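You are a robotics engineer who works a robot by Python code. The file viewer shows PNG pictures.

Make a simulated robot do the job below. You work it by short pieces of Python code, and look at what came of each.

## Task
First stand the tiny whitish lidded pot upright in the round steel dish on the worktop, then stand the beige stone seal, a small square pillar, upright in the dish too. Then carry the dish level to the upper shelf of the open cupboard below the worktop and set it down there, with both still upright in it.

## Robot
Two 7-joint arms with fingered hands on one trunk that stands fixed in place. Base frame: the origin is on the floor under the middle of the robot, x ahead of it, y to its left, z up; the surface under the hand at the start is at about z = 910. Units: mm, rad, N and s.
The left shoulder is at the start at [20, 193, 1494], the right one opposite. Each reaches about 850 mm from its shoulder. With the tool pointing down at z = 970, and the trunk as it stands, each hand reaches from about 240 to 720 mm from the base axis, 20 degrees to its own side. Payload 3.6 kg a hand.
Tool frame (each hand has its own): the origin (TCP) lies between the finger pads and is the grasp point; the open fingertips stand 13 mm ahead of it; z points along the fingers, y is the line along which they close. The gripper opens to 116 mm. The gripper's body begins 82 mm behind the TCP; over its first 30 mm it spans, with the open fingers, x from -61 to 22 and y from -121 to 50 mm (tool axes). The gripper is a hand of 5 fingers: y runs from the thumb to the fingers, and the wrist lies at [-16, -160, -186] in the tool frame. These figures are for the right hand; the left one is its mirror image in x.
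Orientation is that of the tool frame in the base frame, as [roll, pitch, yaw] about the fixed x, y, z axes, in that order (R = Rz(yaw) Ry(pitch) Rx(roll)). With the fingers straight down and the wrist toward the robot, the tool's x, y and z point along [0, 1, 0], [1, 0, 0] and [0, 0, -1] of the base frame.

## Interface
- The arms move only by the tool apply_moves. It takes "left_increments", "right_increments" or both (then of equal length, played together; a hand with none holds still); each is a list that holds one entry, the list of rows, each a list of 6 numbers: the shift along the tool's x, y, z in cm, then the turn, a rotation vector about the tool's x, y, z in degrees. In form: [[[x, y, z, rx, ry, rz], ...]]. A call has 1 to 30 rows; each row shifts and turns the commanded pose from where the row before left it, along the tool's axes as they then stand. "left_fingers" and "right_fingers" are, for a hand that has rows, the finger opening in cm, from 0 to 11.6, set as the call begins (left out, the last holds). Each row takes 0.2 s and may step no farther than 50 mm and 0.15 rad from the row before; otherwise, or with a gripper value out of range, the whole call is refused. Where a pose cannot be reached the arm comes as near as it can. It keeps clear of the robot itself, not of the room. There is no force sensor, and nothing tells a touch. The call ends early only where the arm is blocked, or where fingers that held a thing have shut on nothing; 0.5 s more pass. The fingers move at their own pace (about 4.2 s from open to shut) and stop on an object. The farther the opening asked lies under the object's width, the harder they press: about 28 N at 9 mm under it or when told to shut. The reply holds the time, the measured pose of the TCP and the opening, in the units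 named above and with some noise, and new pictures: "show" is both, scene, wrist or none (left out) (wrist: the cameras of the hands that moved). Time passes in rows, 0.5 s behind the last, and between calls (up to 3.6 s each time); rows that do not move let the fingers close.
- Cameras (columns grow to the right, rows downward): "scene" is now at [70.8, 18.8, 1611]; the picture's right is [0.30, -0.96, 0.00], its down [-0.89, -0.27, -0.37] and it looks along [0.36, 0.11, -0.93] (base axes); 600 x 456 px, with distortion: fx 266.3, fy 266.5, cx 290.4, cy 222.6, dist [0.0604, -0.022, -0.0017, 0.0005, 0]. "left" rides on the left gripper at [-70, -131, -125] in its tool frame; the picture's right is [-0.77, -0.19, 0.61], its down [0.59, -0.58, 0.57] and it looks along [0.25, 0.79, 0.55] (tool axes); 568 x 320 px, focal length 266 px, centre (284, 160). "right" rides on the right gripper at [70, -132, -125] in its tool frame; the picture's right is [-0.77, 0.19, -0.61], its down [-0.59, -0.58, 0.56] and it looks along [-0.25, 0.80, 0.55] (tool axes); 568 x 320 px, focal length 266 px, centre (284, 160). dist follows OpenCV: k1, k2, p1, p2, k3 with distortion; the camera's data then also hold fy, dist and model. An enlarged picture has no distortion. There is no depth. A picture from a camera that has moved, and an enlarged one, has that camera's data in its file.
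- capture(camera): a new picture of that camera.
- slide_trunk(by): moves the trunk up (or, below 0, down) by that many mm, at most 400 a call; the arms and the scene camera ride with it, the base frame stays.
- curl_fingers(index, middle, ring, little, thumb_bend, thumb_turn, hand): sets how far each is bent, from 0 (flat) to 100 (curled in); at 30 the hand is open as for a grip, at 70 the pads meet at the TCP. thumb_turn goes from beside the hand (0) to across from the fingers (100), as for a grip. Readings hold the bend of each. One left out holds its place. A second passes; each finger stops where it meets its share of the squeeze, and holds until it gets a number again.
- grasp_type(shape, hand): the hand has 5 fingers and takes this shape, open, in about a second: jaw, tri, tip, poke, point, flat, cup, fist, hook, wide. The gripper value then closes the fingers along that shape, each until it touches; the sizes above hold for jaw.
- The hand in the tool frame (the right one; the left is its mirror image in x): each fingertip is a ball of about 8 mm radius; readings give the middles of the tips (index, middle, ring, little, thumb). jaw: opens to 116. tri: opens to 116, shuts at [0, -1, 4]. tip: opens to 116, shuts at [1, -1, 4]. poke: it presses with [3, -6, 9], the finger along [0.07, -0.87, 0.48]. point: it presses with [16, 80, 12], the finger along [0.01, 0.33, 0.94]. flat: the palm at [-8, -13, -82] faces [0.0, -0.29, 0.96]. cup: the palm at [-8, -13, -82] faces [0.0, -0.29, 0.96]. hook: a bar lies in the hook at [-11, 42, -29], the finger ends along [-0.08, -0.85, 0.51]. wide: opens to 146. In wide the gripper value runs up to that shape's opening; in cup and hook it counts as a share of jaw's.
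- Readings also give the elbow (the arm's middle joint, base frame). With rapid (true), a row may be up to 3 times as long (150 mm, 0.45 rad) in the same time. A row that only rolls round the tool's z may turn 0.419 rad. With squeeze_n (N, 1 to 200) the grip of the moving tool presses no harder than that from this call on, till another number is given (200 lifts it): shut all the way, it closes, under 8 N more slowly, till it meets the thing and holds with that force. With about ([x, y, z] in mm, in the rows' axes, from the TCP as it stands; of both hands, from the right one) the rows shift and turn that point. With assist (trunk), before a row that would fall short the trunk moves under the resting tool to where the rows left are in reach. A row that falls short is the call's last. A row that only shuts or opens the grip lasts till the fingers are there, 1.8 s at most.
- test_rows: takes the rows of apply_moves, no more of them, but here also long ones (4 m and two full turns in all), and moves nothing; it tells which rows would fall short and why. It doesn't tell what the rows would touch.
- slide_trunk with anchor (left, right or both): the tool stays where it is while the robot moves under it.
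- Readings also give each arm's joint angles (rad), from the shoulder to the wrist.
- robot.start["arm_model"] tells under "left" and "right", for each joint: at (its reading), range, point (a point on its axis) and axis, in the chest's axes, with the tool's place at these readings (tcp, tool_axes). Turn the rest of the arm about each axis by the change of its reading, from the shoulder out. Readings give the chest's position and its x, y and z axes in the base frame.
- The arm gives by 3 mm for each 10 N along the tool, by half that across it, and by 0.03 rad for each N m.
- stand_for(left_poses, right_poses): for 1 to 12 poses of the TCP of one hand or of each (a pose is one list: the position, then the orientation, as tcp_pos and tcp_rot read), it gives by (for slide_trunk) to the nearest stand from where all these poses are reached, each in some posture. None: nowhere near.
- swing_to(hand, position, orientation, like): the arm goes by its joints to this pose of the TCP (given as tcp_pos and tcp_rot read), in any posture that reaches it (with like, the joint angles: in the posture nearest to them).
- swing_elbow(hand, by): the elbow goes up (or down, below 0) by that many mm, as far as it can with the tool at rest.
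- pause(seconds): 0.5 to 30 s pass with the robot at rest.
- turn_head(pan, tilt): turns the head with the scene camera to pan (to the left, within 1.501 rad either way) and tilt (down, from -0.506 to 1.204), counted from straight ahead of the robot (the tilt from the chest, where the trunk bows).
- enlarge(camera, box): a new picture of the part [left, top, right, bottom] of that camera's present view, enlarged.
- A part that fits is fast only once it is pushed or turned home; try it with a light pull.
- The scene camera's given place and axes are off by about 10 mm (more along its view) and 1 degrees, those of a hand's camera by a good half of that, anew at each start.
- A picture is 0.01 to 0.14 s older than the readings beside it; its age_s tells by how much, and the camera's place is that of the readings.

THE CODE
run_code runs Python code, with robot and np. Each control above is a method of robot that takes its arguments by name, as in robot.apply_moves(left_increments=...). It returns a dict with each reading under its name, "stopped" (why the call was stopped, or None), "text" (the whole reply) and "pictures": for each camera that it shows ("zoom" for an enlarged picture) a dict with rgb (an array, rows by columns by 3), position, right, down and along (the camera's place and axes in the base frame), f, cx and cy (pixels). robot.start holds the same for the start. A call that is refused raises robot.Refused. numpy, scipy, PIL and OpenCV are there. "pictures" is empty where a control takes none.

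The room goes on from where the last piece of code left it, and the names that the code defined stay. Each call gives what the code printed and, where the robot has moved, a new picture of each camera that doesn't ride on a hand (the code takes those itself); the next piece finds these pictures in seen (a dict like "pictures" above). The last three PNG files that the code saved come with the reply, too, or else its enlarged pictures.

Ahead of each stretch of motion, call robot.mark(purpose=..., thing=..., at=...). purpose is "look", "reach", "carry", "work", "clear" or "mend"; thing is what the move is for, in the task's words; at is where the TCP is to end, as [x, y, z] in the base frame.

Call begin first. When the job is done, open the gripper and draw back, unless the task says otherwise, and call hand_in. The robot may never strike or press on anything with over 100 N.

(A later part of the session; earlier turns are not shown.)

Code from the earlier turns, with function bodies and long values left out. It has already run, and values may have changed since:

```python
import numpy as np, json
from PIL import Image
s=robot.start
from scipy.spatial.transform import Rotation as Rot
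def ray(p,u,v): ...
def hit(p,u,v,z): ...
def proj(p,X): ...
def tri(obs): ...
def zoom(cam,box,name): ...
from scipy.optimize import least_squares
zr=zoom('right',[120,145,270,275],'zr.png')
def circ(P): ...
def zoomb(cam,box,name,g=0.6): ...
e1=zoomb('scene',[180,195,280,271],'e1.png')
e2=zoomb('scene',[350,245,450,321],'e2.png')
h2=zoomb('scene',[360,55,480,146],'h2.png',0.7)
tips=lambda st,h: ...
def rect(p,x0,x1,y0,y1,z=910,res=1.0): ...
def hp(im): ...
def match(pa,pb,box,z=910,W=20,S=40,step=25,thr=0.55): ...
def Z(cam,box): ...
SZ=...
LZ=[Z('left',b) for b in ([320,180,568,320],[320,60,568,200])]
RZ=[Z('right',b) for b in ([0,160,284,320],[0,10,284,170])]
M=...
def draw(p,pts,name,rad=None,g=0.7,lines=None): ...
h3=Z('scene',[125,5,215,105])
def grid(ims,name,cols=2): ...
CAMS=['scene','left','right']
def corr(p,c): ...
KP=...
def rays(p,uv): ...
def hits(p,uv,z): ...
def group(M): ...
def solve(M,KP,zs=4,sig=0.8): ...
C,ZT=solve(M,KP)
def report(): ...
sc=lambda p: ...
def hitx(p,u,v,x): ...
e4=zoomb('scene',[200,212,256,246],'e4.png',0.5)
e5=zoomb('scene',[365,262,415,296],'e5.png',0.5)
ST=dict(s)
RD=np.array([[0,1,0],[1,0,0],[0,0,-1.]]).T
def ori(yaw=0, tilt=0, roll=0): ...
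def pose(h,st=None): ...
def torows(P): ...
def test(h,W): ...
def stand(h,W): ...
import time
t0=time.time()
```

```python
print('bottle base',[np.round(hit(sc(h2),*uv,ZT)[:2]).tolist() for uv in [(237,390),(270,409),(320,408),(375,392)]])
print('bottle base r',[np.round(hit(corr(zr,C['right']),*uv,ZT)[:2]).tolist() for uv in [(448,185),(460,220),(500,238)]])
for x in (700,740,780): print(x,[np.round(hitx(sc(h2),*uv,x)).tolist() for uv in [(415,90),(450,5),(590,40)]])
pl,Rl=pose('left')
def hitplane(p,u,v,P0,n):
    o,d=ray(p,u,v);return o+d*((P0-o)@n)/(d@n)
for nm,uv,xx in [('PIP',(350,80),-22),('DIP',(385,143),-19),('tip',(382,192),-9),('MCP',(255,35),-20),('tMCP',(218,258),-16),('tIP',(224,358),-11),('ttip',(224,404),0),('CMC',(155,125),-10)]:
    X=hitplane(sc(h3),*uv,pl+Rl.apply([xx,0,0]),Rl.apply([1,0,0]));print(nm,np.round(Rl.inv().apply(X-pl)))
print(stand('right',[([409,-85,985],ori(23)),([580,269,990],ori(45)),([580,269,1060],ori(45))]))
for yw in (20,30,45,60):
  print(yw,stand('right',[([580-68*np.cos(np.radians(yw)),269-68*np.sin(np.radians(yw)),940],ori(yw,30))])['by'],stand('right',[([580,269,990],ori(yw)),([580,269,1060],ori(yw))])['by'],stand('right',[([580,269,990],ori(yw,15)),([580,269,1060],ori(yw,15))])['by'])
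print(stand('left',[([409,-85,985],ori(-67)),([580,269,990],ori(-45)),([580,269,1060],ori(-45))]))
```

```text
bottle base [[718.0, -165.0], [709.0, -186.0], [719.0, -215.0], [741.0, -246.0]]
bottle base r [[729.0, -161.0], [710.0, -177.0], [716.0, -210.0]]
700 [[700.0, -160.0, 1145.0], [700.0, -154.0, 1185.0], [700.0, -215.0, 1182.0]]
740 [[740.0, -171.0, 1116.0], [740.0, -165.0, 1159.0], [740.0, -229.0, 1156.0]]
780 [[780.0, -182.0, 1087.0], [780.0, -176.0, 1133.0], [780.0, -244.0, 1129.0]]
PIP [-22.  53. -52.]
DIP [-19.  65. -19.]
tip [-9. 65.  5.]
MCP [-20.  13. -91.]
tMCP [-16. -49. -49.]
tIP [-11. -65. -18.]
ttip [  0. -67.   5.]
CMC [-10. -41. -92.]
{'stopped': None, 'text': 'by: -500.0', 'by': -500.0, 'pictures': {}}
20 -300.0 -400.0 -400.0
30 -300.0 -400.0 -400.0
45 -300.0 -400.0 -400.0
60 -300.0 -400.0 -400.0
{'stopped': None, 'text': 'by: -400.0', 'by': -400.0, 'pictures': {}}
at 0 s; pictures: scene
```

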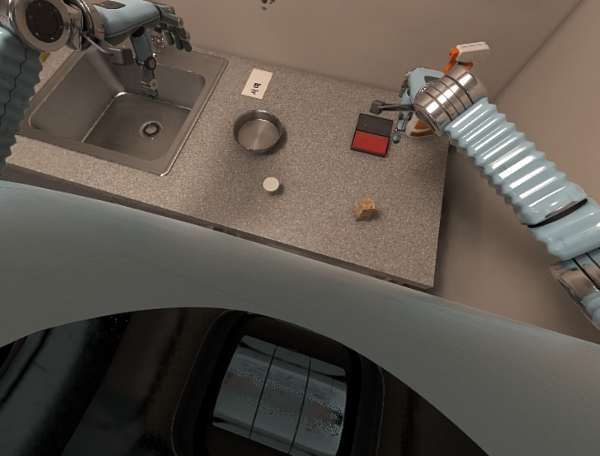

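```python
AM=s['arm_model']
def rodr(a,t):
    K=np.array([[0,-a[2],a[1]],[a[2],0,-a[0]],[-a[1],a[0],0]]);return np.eye(3)+np.sin(t)*K+(1-np.cos(t))*K@K
AMn={h:dict(at=np.array(AM[h]['at']),pt=np.array(AM[h]['point']),ax=np.array(AM[h]['axis'])/np.linalg.norm(AM[h]['axis'],axis=1)[:,None],rg=np.array(AM[h]['range']),tcp=np.array(AM[h]['tcp']),R=Rot.from_matrix(np.array(AM[h]['tool_axes']).T).as_matrix()) for h in('left','right')}
def chest(st=None):
    st=st or ST
    return np.array(st['chest position'],float),Rot.from_matrix(np.array(st['chest axes']).T).as_matrix()
def fk(h,q,ch):
    m=AMn[h];t,R=ch[0].copy(),ch[1].copy();P=[];A=[]
    for i in range(7):
        P.append(R@m['pt'][i]+t);A.append(R@m['ax'][i])
        Ri=rodr(m['ax'][i],q[i]-m['at'][i]);t=t+R@(m['pt'][i]-Ri@m['pt'][i]);R=R@Ri
    return R@m['tcp']+t,R@m['R'],np.array(P),np.array(A)
def ik(h,p,R,q0,ch,it=100):
    q=np.array(q0,float);m=AMn[h];Rm=R.as_matrix()
    for _ in range(it):
        x,Rx,P,A=fk(h,q,ch);e=np.r_[(np.array(p)-x)/300,Rot.from_matrix(Rm@Rx.T).as_rotvec()]
        if np.linalg.norm(e)<1e-4:break
        J=np.vstack([np.cross(A,x-P).T/300,A.T])
        for k in range(3):
            dq=J.T@np.linalg.solve(J@J.T+1e-3*np.eye(6),e)
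            bad=((q<=m['rg'][:,0]+0.031)&(dq<0))|((q>=m['rg'][:,1]-0.031)&(dq>0))
            if not bad.any():break
            J[:,bad]=0
        q=np.clip(q+dq*min(1,0.25/(abs(dq).max()+1e-9)),m['rg'][:,0]+.03,m['rg'][:,1]-.03)
    return q,np.linalg.norm(e)*300,P
for h in('left','right'):
    x,R,P,A=fk(h,ST[h+'_joint angles'],chest());print(np.round(x,1),ST[h+'_tcp_pos'],np.round(P[3]),ST[h+'_elbow'])
def chd(d):
    c=chest(s);return c[0]+[0,0,d],c[1]
for d in (0,-150,-200,-300):
    print('d',d)
    for h,W in (('left',[([413,171,945],ori(-10)),([580,290,950],ori(0)),([409,-85,985],ori(-67)),([580,269,990],ori(-20))]),
                ('right',[([409,-85,985],ori(23)),([580,255,990],ori(40)),([580,255,990],ori(40,15)),([530,222,942],ori(40,28))])):
        q=ST[h+'_joint angles']
        for p_,R_ in W:
            q,e,P=ik(h,p_,R_,q,chd(d));print(' ',h,p_,np.round(q,2),round(e,1),'elbow',np.round(P[3]),'wrist',np.round(P[5]),round(np.linalg.norm(P[5]-P[1])))
print(test('left',[([413,171,1000],ori(-10)),([409,-85,985],ori(-67)),([580,269,990],ori(-20))])['text'])
print(test('right',[([409,-85,985],ori(23)),([580,255,990],ori(40))])['text'])
print(test('right',[([409,-85,985],ori(23)),([530,222,942],ori(40,28))])['text'])
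```

```text
[ 464.4  378.8 1217.1] [464.1, 377.5, 1215.0] [  38.  435. 1297.] [36.8, 432.5, 1296.5]
[ 590.3  -98.1 1116. ] [590.1, -99.4, 1113.6] [ 228. -322. 1293.] [225.0, -324.3, 1289.8]
d 0
  left [413, 171, 945] [-0.19  0.32 -0.3   1.71  0.13 -0.61  0.17] 0.0 elbow [ -15.  283. 1197.] wrist [ 258.  215. 1131.] 438
  left [580, 290, 950] [ 0.31  0.43 -0.22  1.08  0.39 -0.49  0.14] 0.0 elbow [ 147.  310. 1232.] wrist [ 420.  306. 1136.] 545
  left [409, -85, 985] [ 0.44  0.4  -0.94  1.49  0.91 -0.63 -0.43] 0.0 elbow [ 177.  282. 1236.] wrist [ 361.   69. 1171.] 482
  left [580, 269, 990] [ 0.42  0.71 -0.58  1.13  1.11 -0.43 -0.3 ] 0.0 elbow [ 169.  375. 1284.] wrist [ 435.  339. 1176.] 538
  right [409, -85, 985] [ 0.2   0.74 -0.97  1.86 -0.08 -0.71  0.94] 0.0 elbow [  99. -381. 1258.] wrist [ 268. -162. 1171.] 407
  right [580, 255, 990] [ 1.16 -0.31 -2.11  0.23  1.44 -0.12  0.62] 29.7 elbow [ 245.  -23. 1338.] wrist [ 443.  122. 1185.] 603
  right [580, 255, 990] [ 0.97 -0.33 -1.37  0.15  1.48  0.15 -0.29] 22.6 elbow [ 240.  -44. 1314.] wrist [ 424.  102. 1144.] 603
  right [530, 222, 942] [ 0.77 -0.28 -1.65  0.15  1.39  0.57 -0.07] 37.1 elbow [ 218.  -90. 1268.] wrist [ 364.   57. 1065.] 599
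d -150
  left [413, 171, 945] [-0.14  0.49 -0.28  2.21  0.2  -1.09  0.33] 0.0 elbow [   3.  335. 1066.] wrist [ 258.  215. 1131.] 323
  left [580, 290, 950] [ 0.28  0.57 -0.13  1.6   0.41 -0.97  0.26] 0.0 elbow [ 136.  351. 1099.] wrist [ 420.  306. 1136.] 460
  left [409, -85, 985] [ 0.46  0.41 -0.7   1.91  0.82 -1.1  -0.21] 0.0 elbow [ 189.  288. 1095.] wrist [ 361.   69. 1171.] 396
  left [580, 269, 990] [ 0.36  0.76 -0.22  1.57  0.89 -0.92 -0.1 ] 0.0 elbow [ 153.  395. 1143.] wrist [ 435.  339. 1176.] 465
  right [409, -85, 985] [ 0.33  0.91 -0.84  2.3   0.23 -1.09  0.88] 0.0 elbow [ 133. -418. 1157.] wrist [ 268. -162. 1171.] 299
  right [580, 255, 990] [ 1.11 -0.07 -0.99  0.86  0.54 -0.74  0.49] 0.0 elbow [ 298.  -93. 1209.] wrist [ 468.  140. 1176.] 569
  right [580, 255, 990] [ 0.91 -0.   -0.99  1.06  0.13 -0.55  0.73] 0.0 elbow [ 276. -128. 1161.] wrist [ 435.  112. 1128.] 548
  right [530, 222, 942] [ 0.48  0.   -0.85  1.22 -0.48 -0.28  0.88] 0.0 elbow [ 182. -157. 1076.] wrist [ 365.   62. 1031.] 526
d -200
  left [413, 171, 945] [-0.07  0.56 -0.26  2.33  0.26 -1.25  0.4 ] 0.0 elbow [  27.  354. 1027.] wrist [ 258.  215. 1131.] 291
  left [580, 290, 950] [ 0.32  0.62 -0.12  1.71  0.46 -1.1   0.3 ] 0.0 elbow [ 146.  366. 1064.] wrist [ 420.  306. 1136.] 439
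  left [409, -85, 985] [ 0.53  0.42 -0.65  2.    0.85 -1.21 -0.12] 0.0 elbow [ 209.  288. 1059.] wrist [ 361.   69. 1171.] 375
  left [580, 269, 990] [ 0.4   0.79 -0.16  1.66  0.91 -1.05 -0.05] 0.0 elbow [ 162.  402. 1105.] wrist [ 435.  339. 1176.] 449
  right [409, -85, 985] [ 0.4   0.94 -0.76  2.4   0.35 -1.22  0.87] 0.0 elbow [ 150. -423. 1125.] wrist [ 268. -162. 1171.] 272
  right [580, 255, 990] [ 1.16 -0.02 -0.95  0.99  0.57 -0.87  0.5 ] 0.0 elbow [ 310. -103. 1174.] wrist [ 468.  140. 1176.] 555
  right [580, 255, 990] [ 0.97  0.05 -0.98  1.2   0.21 -0.68  0.71] 0.0 elbow [ 291. -139. 1127.] wrist [ 435.  112. 1128.] 529
  right [530, 222, 942] [ 0.57  0.1  -0.93  1.4  -0.33 -0.46  0.88] 0.0 elbow [ 208. -181. 1040.] wrist [ 365.   62. 1031.] 497
d -300
  left [413, 171, 945] [ 0.14  0.33 -0.    2.48  0.36 -1.73  0.19] 5.4 elbow [ 96. 292. 907.] wrist [ 264.  216. 1131.] 250
  left [580, 290, 950] [ 0.46  0.44  0.17  1.84  0.39 -1.48  0.08] 0.0 elbow [191. 317. 959.] wrist [ 420.  306. 1136.] 411
  left [409, -85, 985] [ 0.6   0.14 -0.34  2.09  0.81 -1.68 -0.17] 0.0 elbow [228. 207. 955.] wrist [ 361.   69. 1171.] 353
  left [580, 269, 990] [ 0.56  0.52  0.23  1.75  0.73 -1.55 -0.21] 0.0 elbow [215. 336. 989.] wrist [ 435.  339. 1176.] 430
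  right [409, -85, 985] [ 0.34  0.01 -0.03  2.48  0.26 -1.98 -0.06] 5.6 elbow [ 154. -187.  910.] wrist [ 274. -162. 1172.] 250
  right [580, 255, 990] [ 1.07 -0.33 -0.22  1.11  0.14 -1.25  0.05] 0.0 elbow [ 270.  -37. 1059.] wrist [ 468.  140. 1176.] 541
  right [580, 255, 990] [ 0.82 -0.32 -0.31  1.34  0.08 -1.02  0.01] 0.0 elbow [ 236.  -55. 1002.] wrist [ 435.  112. 1129.] 506
  right [530, 222, 942] [ 0.39 -0.23 -0.49  1.64  0.08 -0.73 -0.07] 0.0 elbow [151. -99. 924.] wrist [ 365.   63. 1031.] 453
every row is in reach
left fingertips at the last pose, as now bent (base frame): [[639.0, 238.0, 986.0], [646.0, 256.0, 986.0], [652.0, 273.0, 991.0], [657.0, 288.0, 1011.0], [517.0, 292.0, 987.0]]
right hand would fall short: row 2 (row 2: the arm is stretched; short by 38.0 mm and 0.035 rad; the last pose is in reach with the trunk moved by -200.0 mm; with assist the robot looks for a place from which the rows are in reach)
right fingertips at the last pose, as now bent (base frame): [[624.0, 305.0, 986.0], [637.0, 290.0, 986.0], [648.0, 277.0, 991.0], [659.0, 264.0, 1011.0], [528.0, 212.0, 987.0]]
right hand would fall short: row 2 (row 2: joint 7 at its end (1 is at the shoulder); short by 28.0 mm and 0.052 rad; the last pose is in reach with the trunk moved by -100.0 mm; with assist the robot looks for a place from which the rows are in reach)
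right fingertips at the last pose, as now bent (base frame): [[570.0, 268.0, 969.0], [583.0, 254.0, 969.0], [592.0, 238.0, 974.0], [595.0, 220.0, 991.0], [486.0, 186.0, 908.0]]
at 0 s; pictures: scene
```

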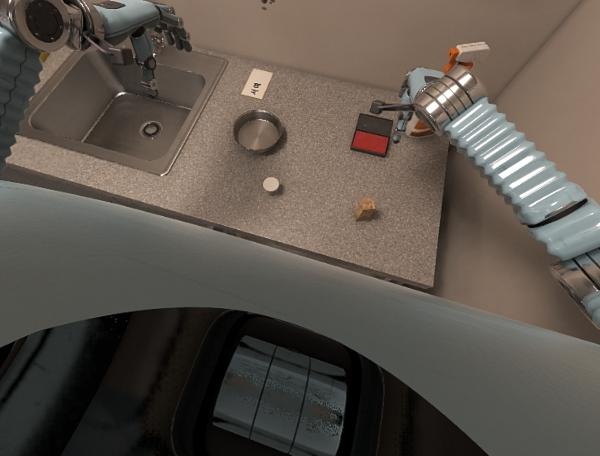

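```python
def upd(r):
    for k,v in r.items():
        if k not in('pictures','text'): ST[k]=v
    return r
robot.mark(purpose='reach',thing='tiny whitish lidded pot',at=[413,171,945])
r=upd(robot.slide_trunk(by=-180,anchor='right'))
print(r['text'])
```

```text
t: 3.1
left_tcp_pos: [464.3, 377.2, 1036.6]
left_tcp_rot: [-3.14, 0.0, 1.569]
left_grip_width: 115.8
left_shape: jaw
left_bend: [30.0, 30.0, 30.0, 30.0, 30.0, 98.0]
left_fingertips: [[-8.7, 65.9, 4.9], [9.9, 65.9, 5.7], [28.2, 66.0, 0.0], [44.4, 66.1, -20.0], [-0.3, -66.8, 4.3]]
left_joint angles: [-0.073, 0.965, 0.202, 2.082, 0.81, -1.114, 0.323]
left_elbow: [30.6, 450.8, 1139.5]
right_tcp_pos: [590.3, -99.8, 1114.1]
right_tcp_rot: [-3.14, 0.0, 1.571]
right_grip_width: 115.9
right_shape: jaw
right_bend: [30.0, 30.0, 30.0, 30.0, 30.0, 98.0]
right_fingertips: [[8.7, 66.5, 4.8], [-10.1, 66.3, 5.6], [-27.5, 65.7, 0.2], [-44.3, 66.7, -20.2], [-0.5, -66.5, 4.1]]
right_joint angles: [0.887, 0.681, -0.606, 1.916, 0.463, -1.562, 0.916]
right_elbow: [285.7, -337.0, 1180.4]
trunk travel left (down, up): [-507.0, 256.0]
chest position: [9.2, 0.6, 1313.6]
chest axes: [[0.9996, 0.0, -0.0281], [0.0, 1.0, -0.0002], [0.0281, 0.0002, 0.9996]]
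head pan, tilt: [0.3, 1.187]
at 3 s; pictures: scene
```

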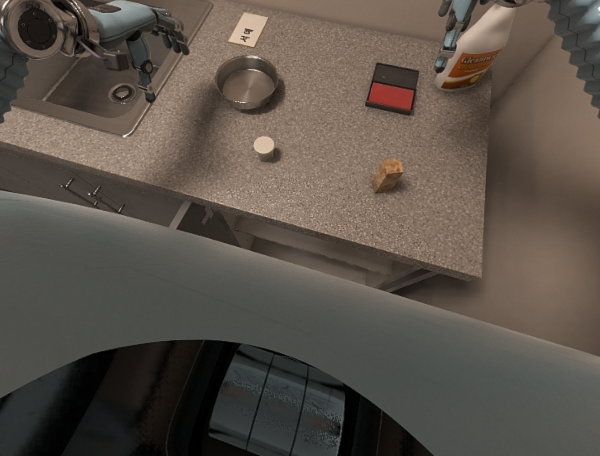

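```python
S1=seen['scene'];print({k:v for k,v in S1.items() if k!='rgb'})
c1=zoomb('scene',[160,170,460,330],'a.png',0.5)
c2=zoomb('scene',[195,195,285,263],'b.png',0.5)
c3=zoomb('scene',[355,238,445,306],'c.png',0.5)
```

```text
{'position': array([  81.4,   18.7, 1430.4]), 'right': array([ 0.2964, -0.9551,  0.0001]), 'down': array([-0.8856, -0.2749, -0.3743]), 'along': array([ 0.3575,  0.1109, -0.9273]), 'f': 266.3, 'cx': 290.4, 'cy': 222.6, 'fy': 266.5, 'dist': array([ 0.0604, -0.022 , -0.0017,  0.0005,  0.    ]), 'model': 'radial', 'age_s': 0.085}
at 3 s; pictures: a.png, b.png, c.png
```

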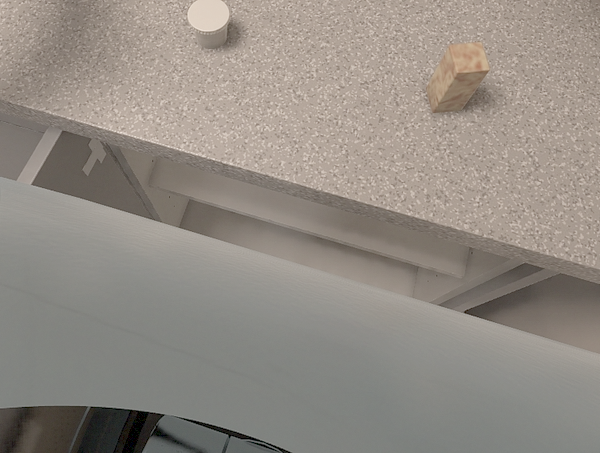

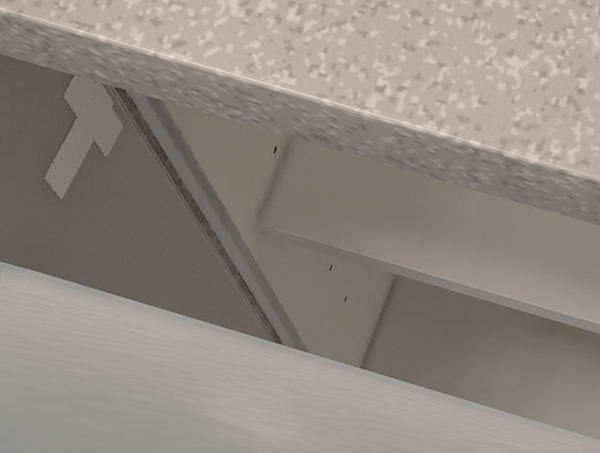

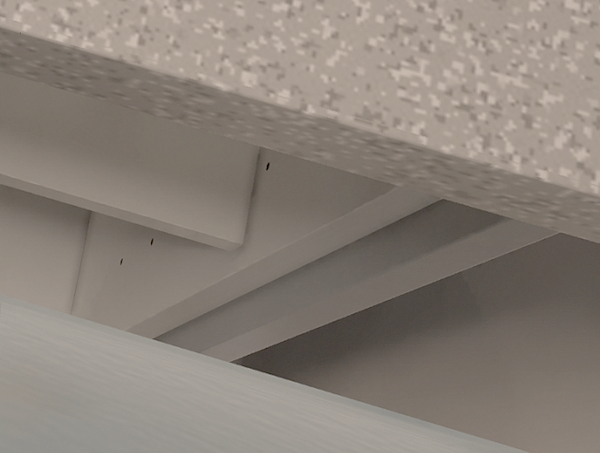

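```python
SZ1=[Z('scene',b) for b in ([180,5,320,111],[300,20,440,126],[140,95,280,201],[260,110,400,216],[350,140,490,246])]
LZ1=[Z('left',b) for b in ([320,180,568,320],[320,60,568,200])]
M1=[]
def addm(na,A,nb,Bs,box,z=None,**kw):
    out=[]
    for a in A:
        for b in Bs:
            m=match(corr(a,C[na]),corr(b,C[nb]),box,z or ZT,S=15,**kw)
            if m:
                d=np.array([x[3] for x in m]);print(na,nb,len(m),np.round(np.median(d,0),1),np.round(d.std(0),1))
            out+=[(na,a,x[0],nb,b,x[1]) for x in m]
    return out
M1+=addm('scene',SZ1,'scene',SZ,(270,880,-300,520),step=50)
M1+=addm('left',LZ1,'scene',SZ1,(300,880,-100,520))
M1+=addm('left',LZ1,'left',LZ,(300,880,-100,520))
M1+=addm('right',RZ,'scene',SZ1,(450,880,-250,450))
def solve(M,KP,zs=8,sig=0.8):
    G=group(M)
    keys=sorted({(g[i],tuple(np.round(g[i+1]['position']/5))) for g in G for i in(0,3)})
    # a small pose error of its own for every viewpoint
    views=[]
    def vid(n,p):
        for i,(m,pos,al) in enumerate(views):
            if m==n and np.linalg.norm(pos-p['position'])<2 and np.linalg.norm(al-p['along'])<0.01:return i
        views.append((n,np.array(p['position']),np.array(p['along'])));return len(views)-1
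    for g in G: g.append(vid(g[0],g[1]));g.append(vid(g[3],g[4]))
    kv=[vid(k[0],k[1]) for k in KP]
    sc_=np.array([1,1,1,1e-3,1e-3,1e-3])
    def f(x):
        C={n:x[6*i:6*i+6]*sc_ for i,n in enumerate(CAMS)};z=910+x[18];V=x[19:].reshape(-1,6)
        r=[x[0:3]/[6,6,18],x[3:6]/12,x[6:9]/[3.5,3.5,12],x[9:12]/7,x[12:15]/[3.5,3.5,12],x[15:18]/7,[x[18]/zs],(V/[.4,.4,.4,1,1,1]).ravel()]
        for (n,p,uv,X,sg),k in zip(KP,kv):
            q=corr(p,C[n]+V[k]*sc_);r.append((proj(q,X)[0]-uv)*((X-q['position'])@q['along'])/q['f']/sg)
        for a,pa,ua,b,pb,ub,ia,ib in G:
            r.append(((hits(corr(pa,C[a]+V[ia]*sc_),ua,z)-hits(corr(pb,C[b]+V[ib]*sc_),ub,z))[:,:2]/sig).ravel())
        return np.concatenate(r)
    N=19+6*len(views)
    R_=least_squares(f,np.zeros(N),loss='soft_l1',f_scale=2)
    x=R_.x;sd=np.sqrt(np.diag(np.linalg.inv(R_.jac.T@R_.jac)))
    print(np.round(x[:18].reshape(3,6),1),910+x[18]);print(np.round(sd[:19],1));print(np.round(x[19:].reshape(-1,6),1))
    n=N+2*len(KP);print('kp',np.round(R_.fun[N:n],1),'med mm',np.median(abs(R_.fun[n:]))*sig)
    return {n:x[6*i:6*i+6]*sc_ for i,n in enumerate(CAMS)},910+x[18]
C,ZT=solve(M+M1,KP);report()
```

```text
scene scene 36 [4.2 2.8] [3.  1.8]
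scene scene 9 [4.8 1.8] [0.8 0.3]
scene scene 3 [-1.1  1.7] [4.6 2.2]
scene scene 28 [4.3 0.6] [2.1 0.5]
scene scene 4 [3.4 0.4] [0.2 0.5]
scene scene 20 [1.5 2.6] [1.7 1.2]
scene scene 3 [1.1 2. ] [0.2 0.2]
scene scene 20 [2.  0.6] [0.5 0.5]
scene scene 5 [ 2.  -0.1] [0.4 0.2]
scene scene 8 [1.5 0.7] [0.3 0.3]
scene scene 5 [ 2.1 -0.2] [6.3 2.5]
scene scene 17 [ 1.7 -1. ] [3.7 1.7]
left scene 3 [ 0.7 -1.2] [0.1 0.2]
left scene 15 [ 0.  -1.8] [0.2 0.3]
left scene 19 [ 3.7 -2.5] [1.9 5.3]
left scene 6 [0.3 0.3] [0.9 5.1]
left left 10 [2.7 1.8] [0.6 0.6]
left left 20 [0.2 1.2] [5.8 2.1]
left left 17 [7.9 0.1] [4.4 1.1]
right scene 51 [-4.   0.3] [2.8 2. ]
right scene 6 [-3.6  0.2] [0.2 0.3]
right scene 23 [-5. -2.] [0.3 0.3]
right scene 56 [-5.4 -1. ] [0.5 0.5]
[[  3.7   1.7  14.9  -1.3   4.9   7.5]
 [ -4.1  -3.6  -5.    8.6   2.7  -5.7]
 [ -1.9   1.1 -24.4   0.7  -5.8   0.3]] 925.281132249111
[1.8 1.1 1.6 1.4 1.7 2.5 0.8 0.9 1.9 2.6 2.7 1.8 1.  0.8 2.1 2.2 2.3 1.8 2.5]
[[ 0.5 -0.1  0.6 -2.9  3.6  0.2]
 [ 0.2  0.1  2.  -0.9 -0.1  0.2]
 [-0.   0.  -0.   0.  -0.1  0. ]
 [-0.2 -0.1 -1.9  0.8  0.2 -0.2]
 [-0.5  0.1 -0.7  4.  -3.2 -0.4]]
kp [-0.6  2.  -0.4  1.7 -0.6 -0.2  0.   1.3 -0.3  1.3  0.7 -2.3  0.5 -0.2  0.5 -0.7 -0.5 -0.7  0.2 -0.4  2.5 -1.1  1.6  0.2] med mm 0.18685150196898803
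seal bottom [[415.5, -64.7], [388.6, -76.5], [400.4, -104.4]]
76 [[417.2, -64.4], [388.8, -76.6], [400.7, -104.2], [429.2, -92.6]] [409.  -84.4]
80 [[414.9, -63.8], [386.7, -76.0], [398.5, -103.4], [426.8, -91.9]] [406.7 -83.8]
lid 38 (array([413.3, 171.7]), np.float64(21.4))
lid 42 (array([411.2, 170.7]), np.float64(21.2))
potbase (array([412.8, 171.6]), np.float64(16.4))
rim 30 (array([582.7, 271.7]), np.float64(74.1)) (array([580.9, 266.9]), np.float64(74.7))
rim 35 (array([578.8, 269.7]), np.float64(73.6)) (array([577.7, 267.4]), np.float64(73.8))
rim 40 (array([574.8, 267.7]), np.float64(73.0)) (array([574.5, 268. ]), np.float64(72.8))
floor 2 (array([581.8, 271.3]), np.float64(62.7)) [583.0315342  271.4450787  927.28113225]
floor 6 (array([578.8, 269.8]), np.float64(62.4)) [579.99937177 269.9207226  931.28113225]
floor 10 (array([575.7, 268.3]), np.float64(62.0)) [576.96720935 268.3963665  935.28113225]
edge [276.1 392.5 925.3]
edge [275.8 102.  925.3]
edge [274.4 -80.4 925.3]
edge [ 273.2 -289.1  925.3]
edge [277.3 921.4 925.3]
edge [276.6 440.8 925.3]
at 3 s; pictures: 088_zoom.png, 089_zoom.png, 090_zoom.png
```

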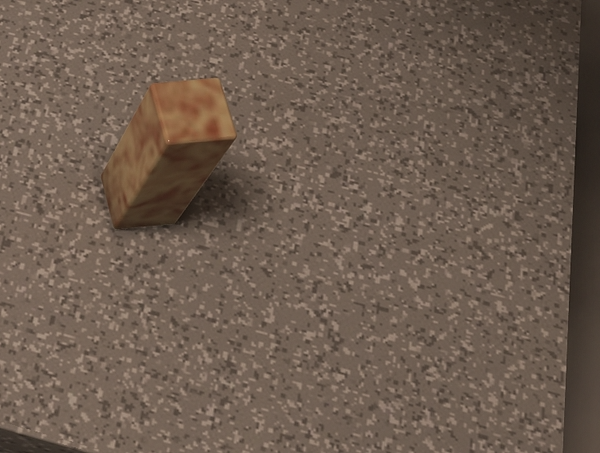

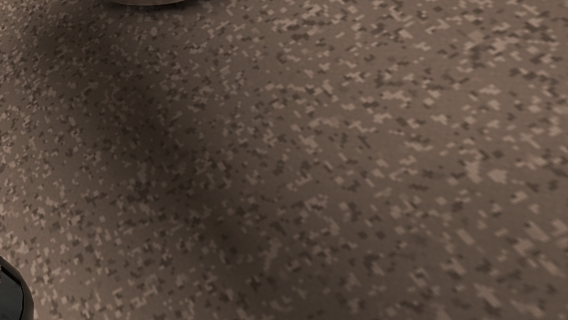

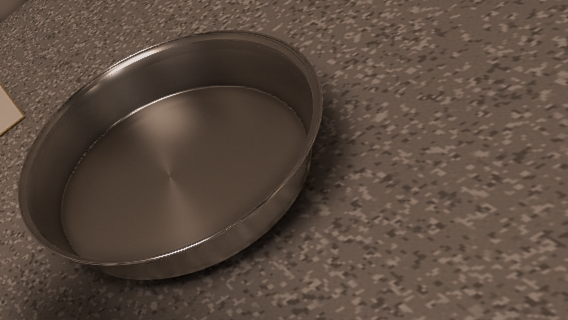

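```python
sc=lambda p:corr(p,C['scene'])
TL1=tips(ST,'left');TR1=tips(ST,'right')
h4=Z('scene',[145,15,205,60]);h5=Z('scene',[120,65,180,110]);h6=Z('scene',[400,0,510,83])
draw(sc(h4),TL1,'a.png',8);draw(sc(h5),TL1,'b.png',8);draw(sc(h6),TR1,'c.png',8)
```

```text
at 3 s; pictures: a.png, b.png, c.png
```

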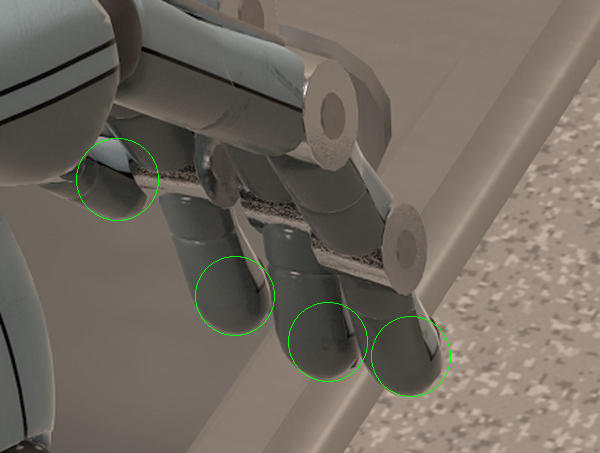

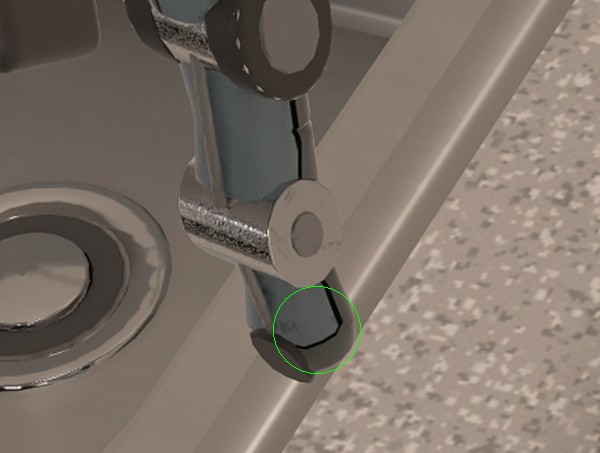

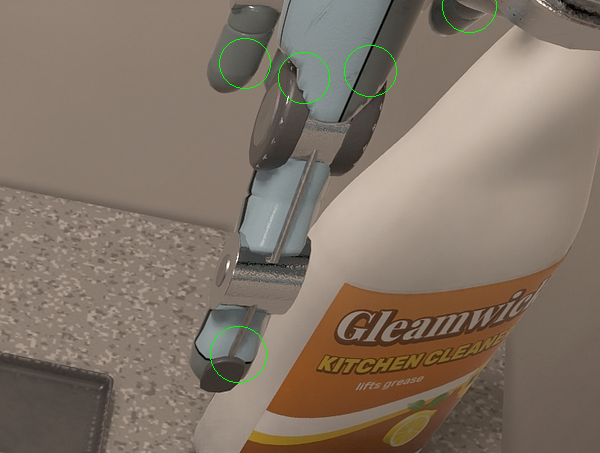

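```python
KP+=[('scene',h4,(403,360),TL1[0],1.),('scene',h4,(322,345),TL1[1],1.),('scene',h4,(232,298),TL1[2],1.),('scene',h4,(115,185),TL1[3],1.5),('scene',h5,(308,326),TL1[4],1.2),
     ('scene',h6,(232,70),TR1[0],1.2),('scene',h6,(223,358),TR1[4],1.5),('scene',h6,(452,15),TR1[3],1.5)]
def corr(p,c):
    R=np.array([p['right'],p['down'],p['along']],float).T
    U,_,Vt=np.linalg.svd(R);R=U@Vt
    q=dict(p);q['position']=np.array(p['position'])+R@c[:3]
    R2=R@Rot.from_rotvec(c[3:6]).as_matrix()
    q['right'],q['down'],q['along']=R2.T
    if len(c)>6:
        q['f']=p['f']*(1+c[6])
        if 'fy' in p:q['fy']=p['fy']*(1+c[6])
    return q
SCL=np.array([1,1,1,1e-3,1e-3,1e-3,1e-3])
def solve(M,KP,zs=12,sig=0.6,fs=15,vs=3.0,verbose=True):
    global VIEWS
    G=group(M);views=[]
    def vid(n,p):
        for i,(m,pos,al) in enumerate(views):
            if m==n and np.linalg.norm(pos-p['position'])<2 and np.linalg.norm(al-p['along'])<0.01:return i
        views.append((n,np.array(p['position']),np.array(p['along'])));return len(views)-1
    for g in G: g.append(vid(g[0],g[1]));g.append(vid(g[3],g[4]))
    kv=[vid(k[0],k[1]) for k in KP]
    VS=np.array([[1.5,1.5,1.5,vs,vs,vs] if v[0]=='scene' else [.5,.5,.5,1.5,1.5,1.5] for v in views])
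    def un(x):
        C={n:x[7*i:7*i+7]*SCL for i,n in enumerate(CAMS)};V=np.c_[x[22:].reshape(-1,6),np.zeros(len(views))]*SCL
        return C,910+x[21],V
    def f(x):
        C,z,V=un(x)
        r=[x[0:7]/[6,6,18,12,12,12,fs],x[7:14]/[3.5,3.5,12,7,7,7,fs],x[14:21]/[3.5,3.5,12,7,7,7,fs],[x[21]/zs],(x[22:].reshape(-1,6)/VS).ravel()]
        for (n,p,uv,X,sg),k in zip(KP,kv):
            q=corr(p,C[n]+V[k]);r.append((proj(q,X)[0]-uv)*((X-q['position'])@q['along'])/q['f']/sg)
        for a,pa,ua,b,pb,ub,ia,ib in G:
            r.append(((hits(corr(pa,C[a]+V[ia]),ua,z)-hits(corr(pb,C[b]+V[ib]),ub,z))[:,:2]/sig).ravel())
        return np.concatenate(r)
    N=22+6*len(views)
    R_=least_squares(f,np.zeros(N),loss='soft_l1',f_scale=2,max_nfev=30)
    R_=least_squares(f,R_.x,loss='cauchy',f_scale=3,max_nfev=30)
    x=R_.x;sd=np.sqrt(np.diag(np.linalg.inv(R_.jac.T@R_.jac)))
    print(np.round(x[:21].reshape(3,7),1),910+x[21]);print(np.round(sd[:22],1))
    if verbose: print([v[0] for v in views]);print(np.round(x[22:].reshape(-1,6),1))
    n=N+2*len(KP);print('kp',np.round(R_.fun[N:n],1),'med mm',np.median(abs(R_.fun[n:]))*sig)
    C,z,V=un(x);VIEWS=[(v,V[i]) for i,v in enumerate(views)]
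    return C,z
def cc(n,p):
    for (m,pos,al),V in VIEWS:
        if m==n and np.linalg.norm(pos-p['position'])<2 and np.linalg.norm(al-p['along'])<0.01: return corr(p,C[n]+V)
    return corr(p,C[n])
sc=lambda p:cc('scene',p)
C,ZT=solve(M+M1,KP);report()
```

```text
[[  5.8   6.2   3.6   4.5   5.    5.8  19.8]
 [ -2.4  -3.4  -0.7   6.6   0.7  -6.   -0.1]
 [ -1.5   3.2 -20.1   4.2  -7.2   0.4   9.5]] 917.3478028607385
[1.8 1.5 2.9 2.6 2.6 2.7 4.8 0.9 0.9 1.5 2.4 2.2 1.6 2.1 0.9 0.7 1.6 2.2 2.5 1.8 2.5 1.6]
['left', 'scene', 'right', 'scene', 'left']
[[ 0.8 -0.1  0.5 -1.9  2.  -0. ]
 [ 0.4  0.7 -0.5 -0.4 -0.   0.3]
 [-0.   0.1 -0.   0.2 -0.3  0. ]
 [-0.1 -0.4  0.5  0.7  0.3  0. ]
 [-0.9  0.1 -0.5  2.4 -1.9 -0.2]]
kp [-1.5  1.6 -1.5  1.5 -1.1  0.8  0.3  0.2  0.2  0.5  0.5 -1.7  0.5  0.6  0.6  0.1 -0.3  0.2  0.4 -0.3  0.9 -0.6  0.3  0.3  0.6 -0.3  0.3 -0.3 -0.3
  0.   0.  -0.3  0.6  0.5  0.3  0.2  0.3  0.2  0.4  0. ] med mm 0.11211499792381119
seal bottom [[420.0, -66.9], [392.9, -78.9], [404.8, -107.0]]
76 [[421.9, -67.1], [393.1, -79.6], [405.2, -107.4], [434.0, -95.6]] [413.5 -87.4]
80 [[419.6, -66.6], [391.0, -79.0], [403.0, -106.6], [431.6, -94.9]] [411.3 -86.8]
lid 38 (array([417.5, 171.3]), np.float64(21.6))
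lid 42 (array([415.4, 170.3]), np.float64(21.5))
potbase (array([416.9, 171.1]), np.float64(16.5))
rim 30 (array([588.5, 272.4]), np.float64(74.8)) (array([586.5, 267.5]), np.float64(75.5))
rim 35 (array([584.6, 270.4]), np.float64(74.2)) (array([583.4, 268. ]), np.float64(74.6))
rim 40 (array([580.6, 268.5]), np.float64(73.7)) (array([580.2, 268.5]), np.float64(73.6))
floor 2 (array([587.4, 271.9]), np.float64(63.2)) [588.63311911 272.02186633 919.34780286]
floor 6 (array([584.4, 270.4]), np.float64(62.8)) [585.59919191 270.50541563 923.34780286]
floor 10 (array([581.4, 268.9]), np.float64(62.5)) [582.56526472 268.98896493 927.34780286]
edge [278.8 393.3 917.3]
edge [278.7 100.7 917.3]
edge [277.6 -83.2 917.3]
edge [ 276.5 -293.6  917.3]
edge [279.4 925.4 917.3]
edge [279.2 441.9 917.3]
at 3 s; pictures: none, as the robot has not moved
```

```python
def hity(p,u,v,y):
    o,d=ray(p,u,v); return o+d*(y-o[1])/d[1]
for z in (700,650,600,550,500,450):
    a=[hit(sc(e4),474,316,z)[1],hit(sc(c2),292,140,z)[1],hit(sc(c2),259,225,z)[1]];b=[hit(sc(e5),137,194,z)[1],hit(sc(c3),259,150,z)[1],hit(sc(c3),243,243,z)[1]]
    print(z,np.round(a,1),np.round(b,1),'w',round(a[0]-b[0],1),round(a[2]-b[2],1),'front',np.round([hit(sc(c2),259,225,z)[0],hit(sc(c3),243,243,z)[0]]),
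      'panel',np.round([hity(sc(c3),395,185,b[2])[0],hity(sc(c3),128,330,b[2])[0],hity(sc(c2),160,100,a[2])[0],hity(sc(c2),306,350,a[2])[0]]),
      'floor',np.round([hity(sc(c3),82,260,b[2])[2],hity(sc(c2),378,320,a[2])[2]]),'holes',np.round([hity(sc(c3),*uv,b[2])[[0,2]] for uv in[(268,166),(152,242),(121,262)]]).tolist())
```

```text
700 [255.3 244.7 244. ] [-211.4 -202.3 -202. ] w 466.6 446.0 front [299. 299.] panel [287. 289. 285. 288.] floor [417. 429.] holes [[328.0, 716.0], [330.0, 559.0], [330.0, 506.0]]
650 [268.7 260.7 260. ] [-223.7 -217.1 -216.8] w 492.4 476.8 front [314. 314.] panel [301. 303. 300. 302.] floor [347. 360.] holes [[345.0, 667.0], [347.0, 500.0], [348.0, 443.0]]
600 [282.2 276.8 276. ] [-236.  -231.9 -231.6] w 518.2 507.6 front [329. 329.] panel [315. 318. 314. 317.] floor [278. 291.] holes [[362.0, 618.0], [364.0, 440.0], [365.0, 379.0]]
550 [295.7 292.8 292. ] [-248.3 -246.7 -246.4] w 543.9 538.3 front [345. 344.] panel [330. 332. 328. 331.] floor [208. 223.] holes [[379.0, 569.0], [381.0, 380.0], [382.0, 316.0]]
500 [309.1 308.9 308. ] [-260.6 -261.5 -261.2] w 569.7 569.1 front [360. 360.] panel [344. 347. 342. 345.] floor [138. 154.] holes [[396.0, 520.0], [399.0, 320.0], [400.0, 253.0]]
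450 [322.6 324.9 324. ] [-272.9 -276.3 -275.9] w 595.5 599.9 front [375. 375.] panel [358. 361. 357. 360.] floor [69. 85.] holes [[413.0, 471.0], [416.0, 261.0], [417.0, 189.0]]
at 3 s; pictures: none, as the robot has not moved
```

```python
import re
def tt(h,W):
    return re.split(r'\n(?:left|right) fingertips',test(h,W)['text'])[0].replace('; with assist the robot looks for a place from which the rows are in reach','')
for z in (1000,900,800,750,700,650,600):
    print('front',z,tt('right',[([420,-100,1000],ori(40,0)),([300,0,min(z,950)],ori(90,0)),([220,0,z],ori(90,0)),([20,0,z],ori(90,0))])[:330])
for z in (900,800,700,600):
    print('side',z,tt('right',[([420,-200,1000],ori(20,0)),([200,-350,min(z,900)],ori(30,0)),([20,-330,z],ori(80,0)),([20,-100,z],ori(80,0))])[:330])
print('seal',tt('right',[([470,-70,1030],ori(23)),([413,-87,980],ori(23)),([440,-40,1035],ori(25)),([583,255,1035],ori(42)),([583,255,985],ori(42))]))
print('rim',tt('right',[([413,-87,980],ori(23)),([583,255,1035],ori(42)),([545,235,942],ori(42,20))]))
print('claw',tt('right',[([413,-87,980],ori(23)),([583,255,1035],ori(42)),([572,259,940],ori(42,-7))]))
print('claw55',tt('right',[([413,-87,980],ori(23)),([583,255,1035],ori(42)),([575,257,940],ori(50,-3))]))
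```

```text
front 1000 right hand would fall short: row 4 (row 4: joint 4 at its end (1 is at the shoulder); short by 196.0 mm and 0.0 rad; the last pose is in reach with the trunk moved by -400.0 mm)
front 900 right hand would fall short: row 4 (row 4: the arm would meet the robot's body; short by 73.0 mm and 0.0 rad; the last pose is in reach with the trunk moved by -450.0 mm)
front 800 right hand would fall short: row 4 (row 4: the arm would meet the robot's body; short by 78.0 mm and 0.0 rad; the last pose is in reach with the trunk moved by -500.0 mm)
front 750 right hand would fall short: row 4 (row 4: the arm would meet the robot's body; short by 98.0 mm and 0.0 rad; no clear posture reaches the last pose from here)
front 700 right hand would fall short: row 4 (row 4: the arm would meet the robot's body; short by 100.0 mm and 0.0 rad; no clear posture reaches the last pose from here)
front 650 right hand would fall short: row 4 (row 4: the arm would meet the robot's body; short by 121.0 mm and 0.0 rad; no clear posture reaches the last pose from here)
front 600 right hand would fall short: row 4 (row 4: the arm would meet the robot's body; short by 138.0 mm and 0.0 rad; no clear posture reaches the last pose from here)
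side 900 right hand would fall short: row 4 (row 4: the arm would meet the robot's body; short by 26.0 mm and 0.0 rad; the last pose is in reach with the trunk moved by -500.0 mm)
side 800 right hand would fall short: row 4 (row 4: the arm would meet the robot's body; short by 75.0 mm and 0.0 rad; no clear posture reaches the last pose from here)
side 700 right hand would fall short: row 4 (row 4: the arm would meet the robot's body; short by 76.0 mm and 0.0 rad; no clear posture reaches the last pose from here)
side 600 right hand would fall short: row 3, 4 (row 3: the arm is stretched; short by 40.0 mm and 0.192 rad; no clear posture reaches the last pose from here)
seal every row is in reach
rim every row is in reach
claw every row is in reach
claw55 every row is in reach
at 3 s; pictures: scene
```

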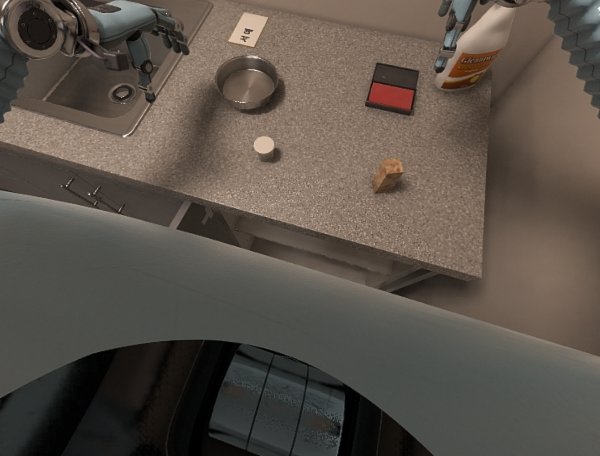

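```python
from scipy.interpolate import PchipInterpolator
from scipy.ndimage import gaussian_filter1d
CMD={h:pose(h) for h in('left','right')}
def plan(h,W,n,blend=15,start=None,ramp=0.35):
    p0,R0_=start or CMD[h]
    X=np.array([np.r_[p0,0,0,0]]+[np.r_[np.array(p,float),(R*R0_.inv()).as_rotvec()] for p,R in W])
    d=np.r_[0,np.cumsum(np.linalg.norm(np.diff(X,axis=0)*[1,1,1,200,200,200],axis=1)+1e-6)]
    u=np.linspace(0,d[-1],801);Y=np.stack([np.interp(u,d,X[:,k]) for k in range(6)],1)
    if len(W)>1 and blend>0:
        E=np.vstack([2*Y[0]-Y[:0:-1],Y,2*Y[-1]-Y[-2::-1]]);Y=gaussian_filter1d(E,blend/d[-1]*800,axis=0)[800:1601]
    L=np.r_[0,np.cumsum(np.linalg.norm(np.diff(Y,axis=0)*[1,1,1,200,200,200],axis=1)+1e-9)]
    t=np.linspace(0,1,1001);v=np.sin(np.pi/2*np.clip(np.minimum(t,1-t)/ramp,0,1))**2;sv=np.cumsum(v);sv/=sv[-1]
    si=np.interp(np.arange(1,n+1)/n,t,sv)*L[-1]
    Q=np.stack([np.interp(si,L,Y[:,k]) for k in range(6)],1)
    return [(p0,R0_)]+[(q[:3],Rot.from_rotvec(q[3:])*R0_) for q in Q]
def brief(h):
    p,R=pose(h);e=(R*CMD[h][1].inv()).as_rotvec(degrees=True)
    print(h,'t',ST['t'],'pos',p,'err',np.round(p-CMD[h][0],1),np.round(e,2),'w',ST[h+'_grip_width'],'bend',ST[h+'_bend'],'\n tips',ST[h+'_fingertips'],'\n q',ST[h+'_joint angles'],'elbow',ST[h+'_elbow'],'chest',ST['chest position'],'stopped',ST['stopped'])
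def run(h,P,fingers=None,hold=0,**kw):
    rows=torows(P)+[[0.]*6]*hold
    t=robot.test_rows(**{h+'_increments':[rows]})['text']
    if not t.startswith('every row'): print('NOT RUN',t);return None
    a={h+'_increments':[rows]}
    if fingers is not None:a[h+'_fingers']=fingers
    r=upd(robot.apply_moves(**a,**kw));CMD[h]=P[-1]
    if r['stopped']: print(r['text']);CMD[h]=pose(h)
    extra=[l for l in r['text'].split('\n') if not re.match(r'(t:|left_|right_|trunk travel|chest|head pan)',l)]
    if extra:print(extra)
    brief(h);return r
def go(h,W,n,fingers=None,hold=0,blend=15,**kw): return run(h,plan(h,W,n,blend),fingers,hold,**kw)
POT=np.array([417,171.])
robot.mark(purpose='reach',thing='tiny whitish lidded pot',at=[417,171,947])
r=go('left',[([421,190,1015],ori(8)),([417,171,985],ori(10))],9,fingers=7.2)
LZ2=[Z('left',b) for b in ([320,180,568,320],[320,60,568,200])]
L2=robot.capture(camera='left')['pictures']['left']
def ring(c,r,z,n=48):
    a=np.linspace(0,2*np.pi,n+1);return np.c_[c[0]+r*np.cos(a),c[1]+r*np.sin(a),np.full(n+1,z)]
p2=Z('left',[190,160,474,320])
draw(cc('left',p2),tips(ST,'left'),'a.png',8,lines=[ring(POT,21.6,ZT+39),ring(POT,16.5,ZT)])
Image.fromarray(L2['rgb']).save('b.png')
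```

```text
["left joints allow a turn about the tool's z of: [4.189, -0.873]"]
left t 5.4 pos [418.9 169.7 983.8] err [ 1.9 -1.3 -1.2] [ 0.32 -0.15 -0.08] w 72.7 bend [45.0, 45.0, 45.0, 45.0, 45.0, 99.0] 
 tips [[-9.9, 43.8, 4.6], [10.2, 44.2, 4.2], [26.6, 44.8, 0.2], [44.2, 48.0, -16.9], [0.9, -45.8, 5.2]] 
 q [0.082, 0.536, -0.442, 2.407, -0.091, -1.587, 0.813] elbow [72.0, 339.8, 1040.3] chest [9.3, 0.4, 1313.7] stopped None
at 5 s; pictures: scene, a.png, b.png
```

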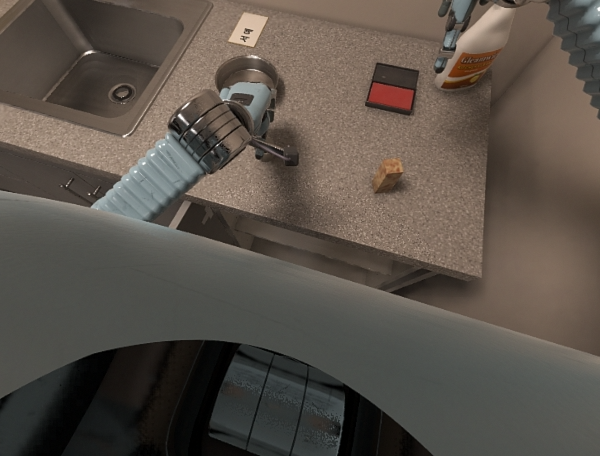

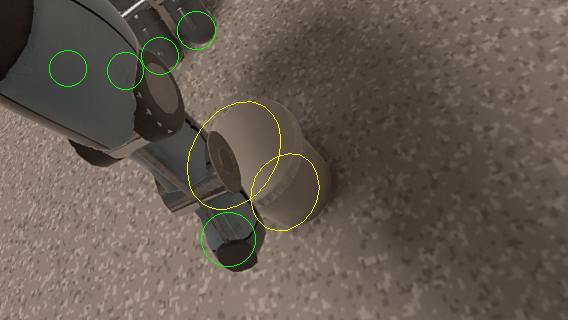

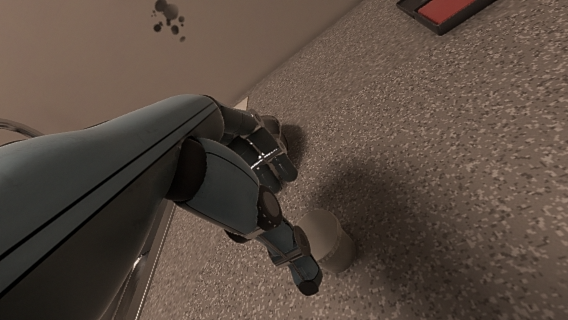

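```python
r=robot.capture(camera='left');print(r['text'][:600]);L2b=r['pictures']['left']
print(L2['position'],L2b['position'],p2['position'],L2['along'],L2b['along'])
LZ2=[Z('left',b) for b in ([320,180,568,320],[320,60,568,200])]
p2=Z('left',[190,160,474,320])
M2=addm('left',LZ2,'scene',SZ1,(280,800,-200,320))
M2+=addm('left',LZ2,'left',LZ1,(280,800,-200,420))
draw(cc('left',p2),tips(ST,'left'),'a.png',8,lines=[ring(POT,21.6,ZT+39),ring(POT,16.5,ZT)])
C,ZT=solve(M+M1+M2,KP);report()
```

```text
taken
[ 301.6   78.1 1108.7] [ 301.6   78.1 1108.7] [ 301.6   78.1 1108.7] [ 0.7424  0.3842 -0.5489] [ 0.7424  0.3842 -0.5489]
left scene 1 [-1.3  4.9] [0. 0.]
left scene 8 [-1.7  4.4] [0.3 0.4]
left scene 13 [1.3 4.2] [0.5 0.4]
left scene 21 [-0.1  3.7] [0.4 0.6]
[[  6.8   6.4   5.3   4.9   4.7   4.2  16.4]
 [ -3.6  -2.3   0.5   5.9  -1.9  -7.    1.1]
 [ -1.3   3.  -17.3   6.2  -7.3  -0.   10.5]] 913.6621200419568
[1.8 1.5 2.8 2.6 2.5 2.6 4.5 0.7 0.8 1.3 2.1 1.8 1.4 1.9 0.9 0.7 1.5 2.1 2.4 1.8 2.4 1.4]
['left', 'scene', 'right', 'scene', 'left', 'left']
[[ 1.3 -0.6  0.4 -1.3  2.5 -0.3]
 [ 0.3  0.7 -0.8 -0.1  0.   0.3]
 [-0.   0.1 -0.   0.3 -0.3 -0. ]
 [ 0.1 -0.4  0.8  0.4  0.3 -0. ]
 [-0.1 -0.1  0.2  2.  -0.8 -0.2]
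 [-1.1  0.7 -0.6 -0.2 -1.4  0.3]]
kp [-0.5  1.  -0.5  0.9 -0.5  0.9  0.1  0.8  0.2  1.2  0.3 -0.9  0.6  0.8  0.7  0.3 -0.2  0.4  0.4 -0.3  0.6 -0.1 -0.   0.6  0.3 -0.7  0.1 -0.7 -0.5
 -0.4 -0.2 -0.6  0.2 -0.   0.3  0.3  0.1  0.2  0.4  0. ] med mm 0.10467963640118684
seal bottom [[422.6, -68.1], [395.3, -80.2], [407.4, -108.5]]
76 [[424.7, -68.3], [395.8, -80.9], [407.9, -108.8], [437.0, -97.0]] [416.4 -88.7]
80 [[422.4, -67.7], [393.6, -80.3], [405.7, -108.1], [434.6, -96.3]] [414.1 -88.1]
lid 38 (array([419.8, 171.8]), np.float64(21.7))
lid 42 (array([417.7, 170.8]), np.float64(21.6))
potbase (array([419.1, 171.5]), np.float64(16.6))
rim 30 (array([592., 274.]), np.float64(75.4)) (array([590.1, 270.1]), np.float64(76.2))
rim 35 (array([588., 272.]), np.float64(74.8)) (array([586.9, 270.6]), np.float64(75.2))
rim 40 (array([584., 270.]), np.float64(74.3)) (array([583.8, 271.1]), np.float64(74.3))
floor 2 (array([590.8, 273.4]), np.float64(63.7)) [591.96256758 273.4952491  915.66212004]
floor 6 (array([587.8, 271.9]), np.float64(63.3)) [588.9225375  271.9700925  919.66212004]
floor 10 (array([584.7, 270.4]), np.float64(62.9)) [585.88250742 270.44493589 923.66212004]
edge [279.6 394.9 913.7]
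edge [280.1 100.4 913.7]
edge [279.2 -84.6 913.7]
edge [ 278.6 -296.4  913.7]
edge [279.4 930.5 913.7]
edge [280.  443.8 913.7]
at 5 s; pictures: a.png
```

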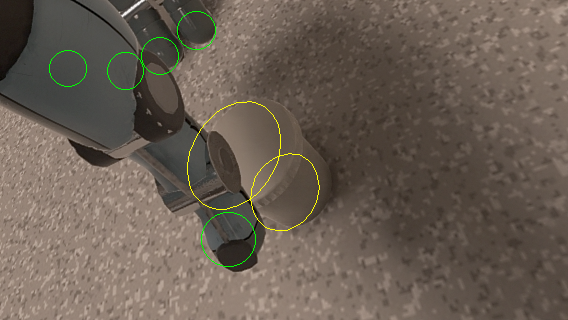

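```python
POT=np.array([419.3,171.5])
p3=Z('left',[230,200,410,301]);p4=Z('left',[235,135,345,197])
draw(cc('left',p3),tips(ST,'left'),'a.png',8,g=0.5,lines=[ring(POT,21.7,ZT+39),ring(POT,16.6,ZT)])
draw(corr(p4,C['left']),tips(ST,'left'),'b.png',8,g=0.5)
draw(corr(p3,C['left']),tips(ST,'left'),'c.png',8,g=0.5,lines=[ring(POT,21.7,ZT+39),ring(POT,16.6,ZT)])
```

```text
at 5 s; pictures: a.png, b.png, c.png
```

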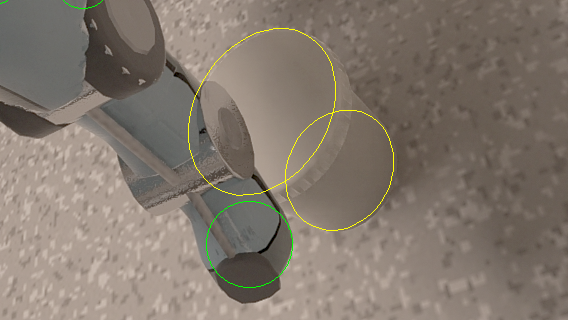

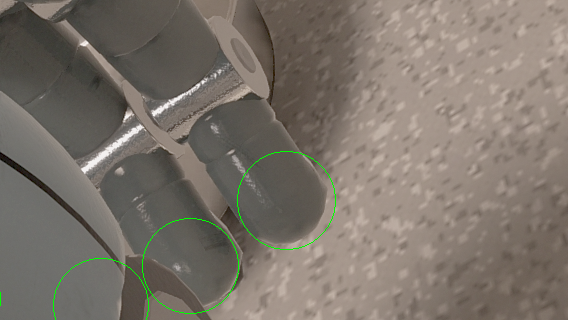

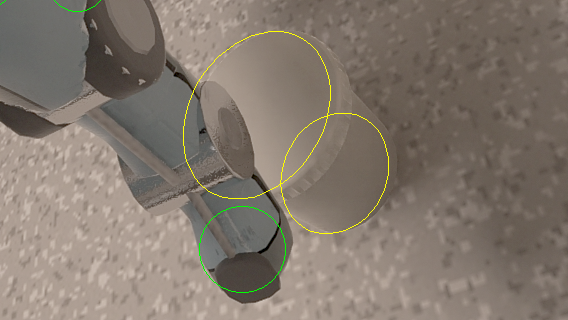

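```python
r=go('left',[([419,171.3,943.5],ori(10))],6,fingers=6.0)
p3=Z('left',[210,150,410,263])
draw(corr(p3,C['left']),tips(ST,'left'),'a.png',8,g=0.5,lines=[ring(POT,21.7,ZT+39),ring(POT,16.6,ZT)])
```

```text
["left joints allow a turn about the tool's z of: [1.047, -1.047]"]
left t 7.0 pos [420.1 171.4 942.3] err [ 1.1  0.1 -1.2] [ 0.32 -0.15 -0.08] w 59.4 bend [50.0, 49.0, 49.0, 49.0, 49.0, 100.0] 
 tips [[-8.7, 37.1, 5.4], [9.7, 38.1, 3.9], [27.4, 39.2, -0.6], [43.9, 40.8, -17.5], [-0.3, -38.3, 5.2]] 
 q [0.014, 0.532, -0.475, 2.309, -0.148, -1.433, 0.843] elbow [49.7, 340.3, 1039.4] chest [9.3, 0.4, 1313.6] stopped None
at 7 s; pictures: scene, a.png
```

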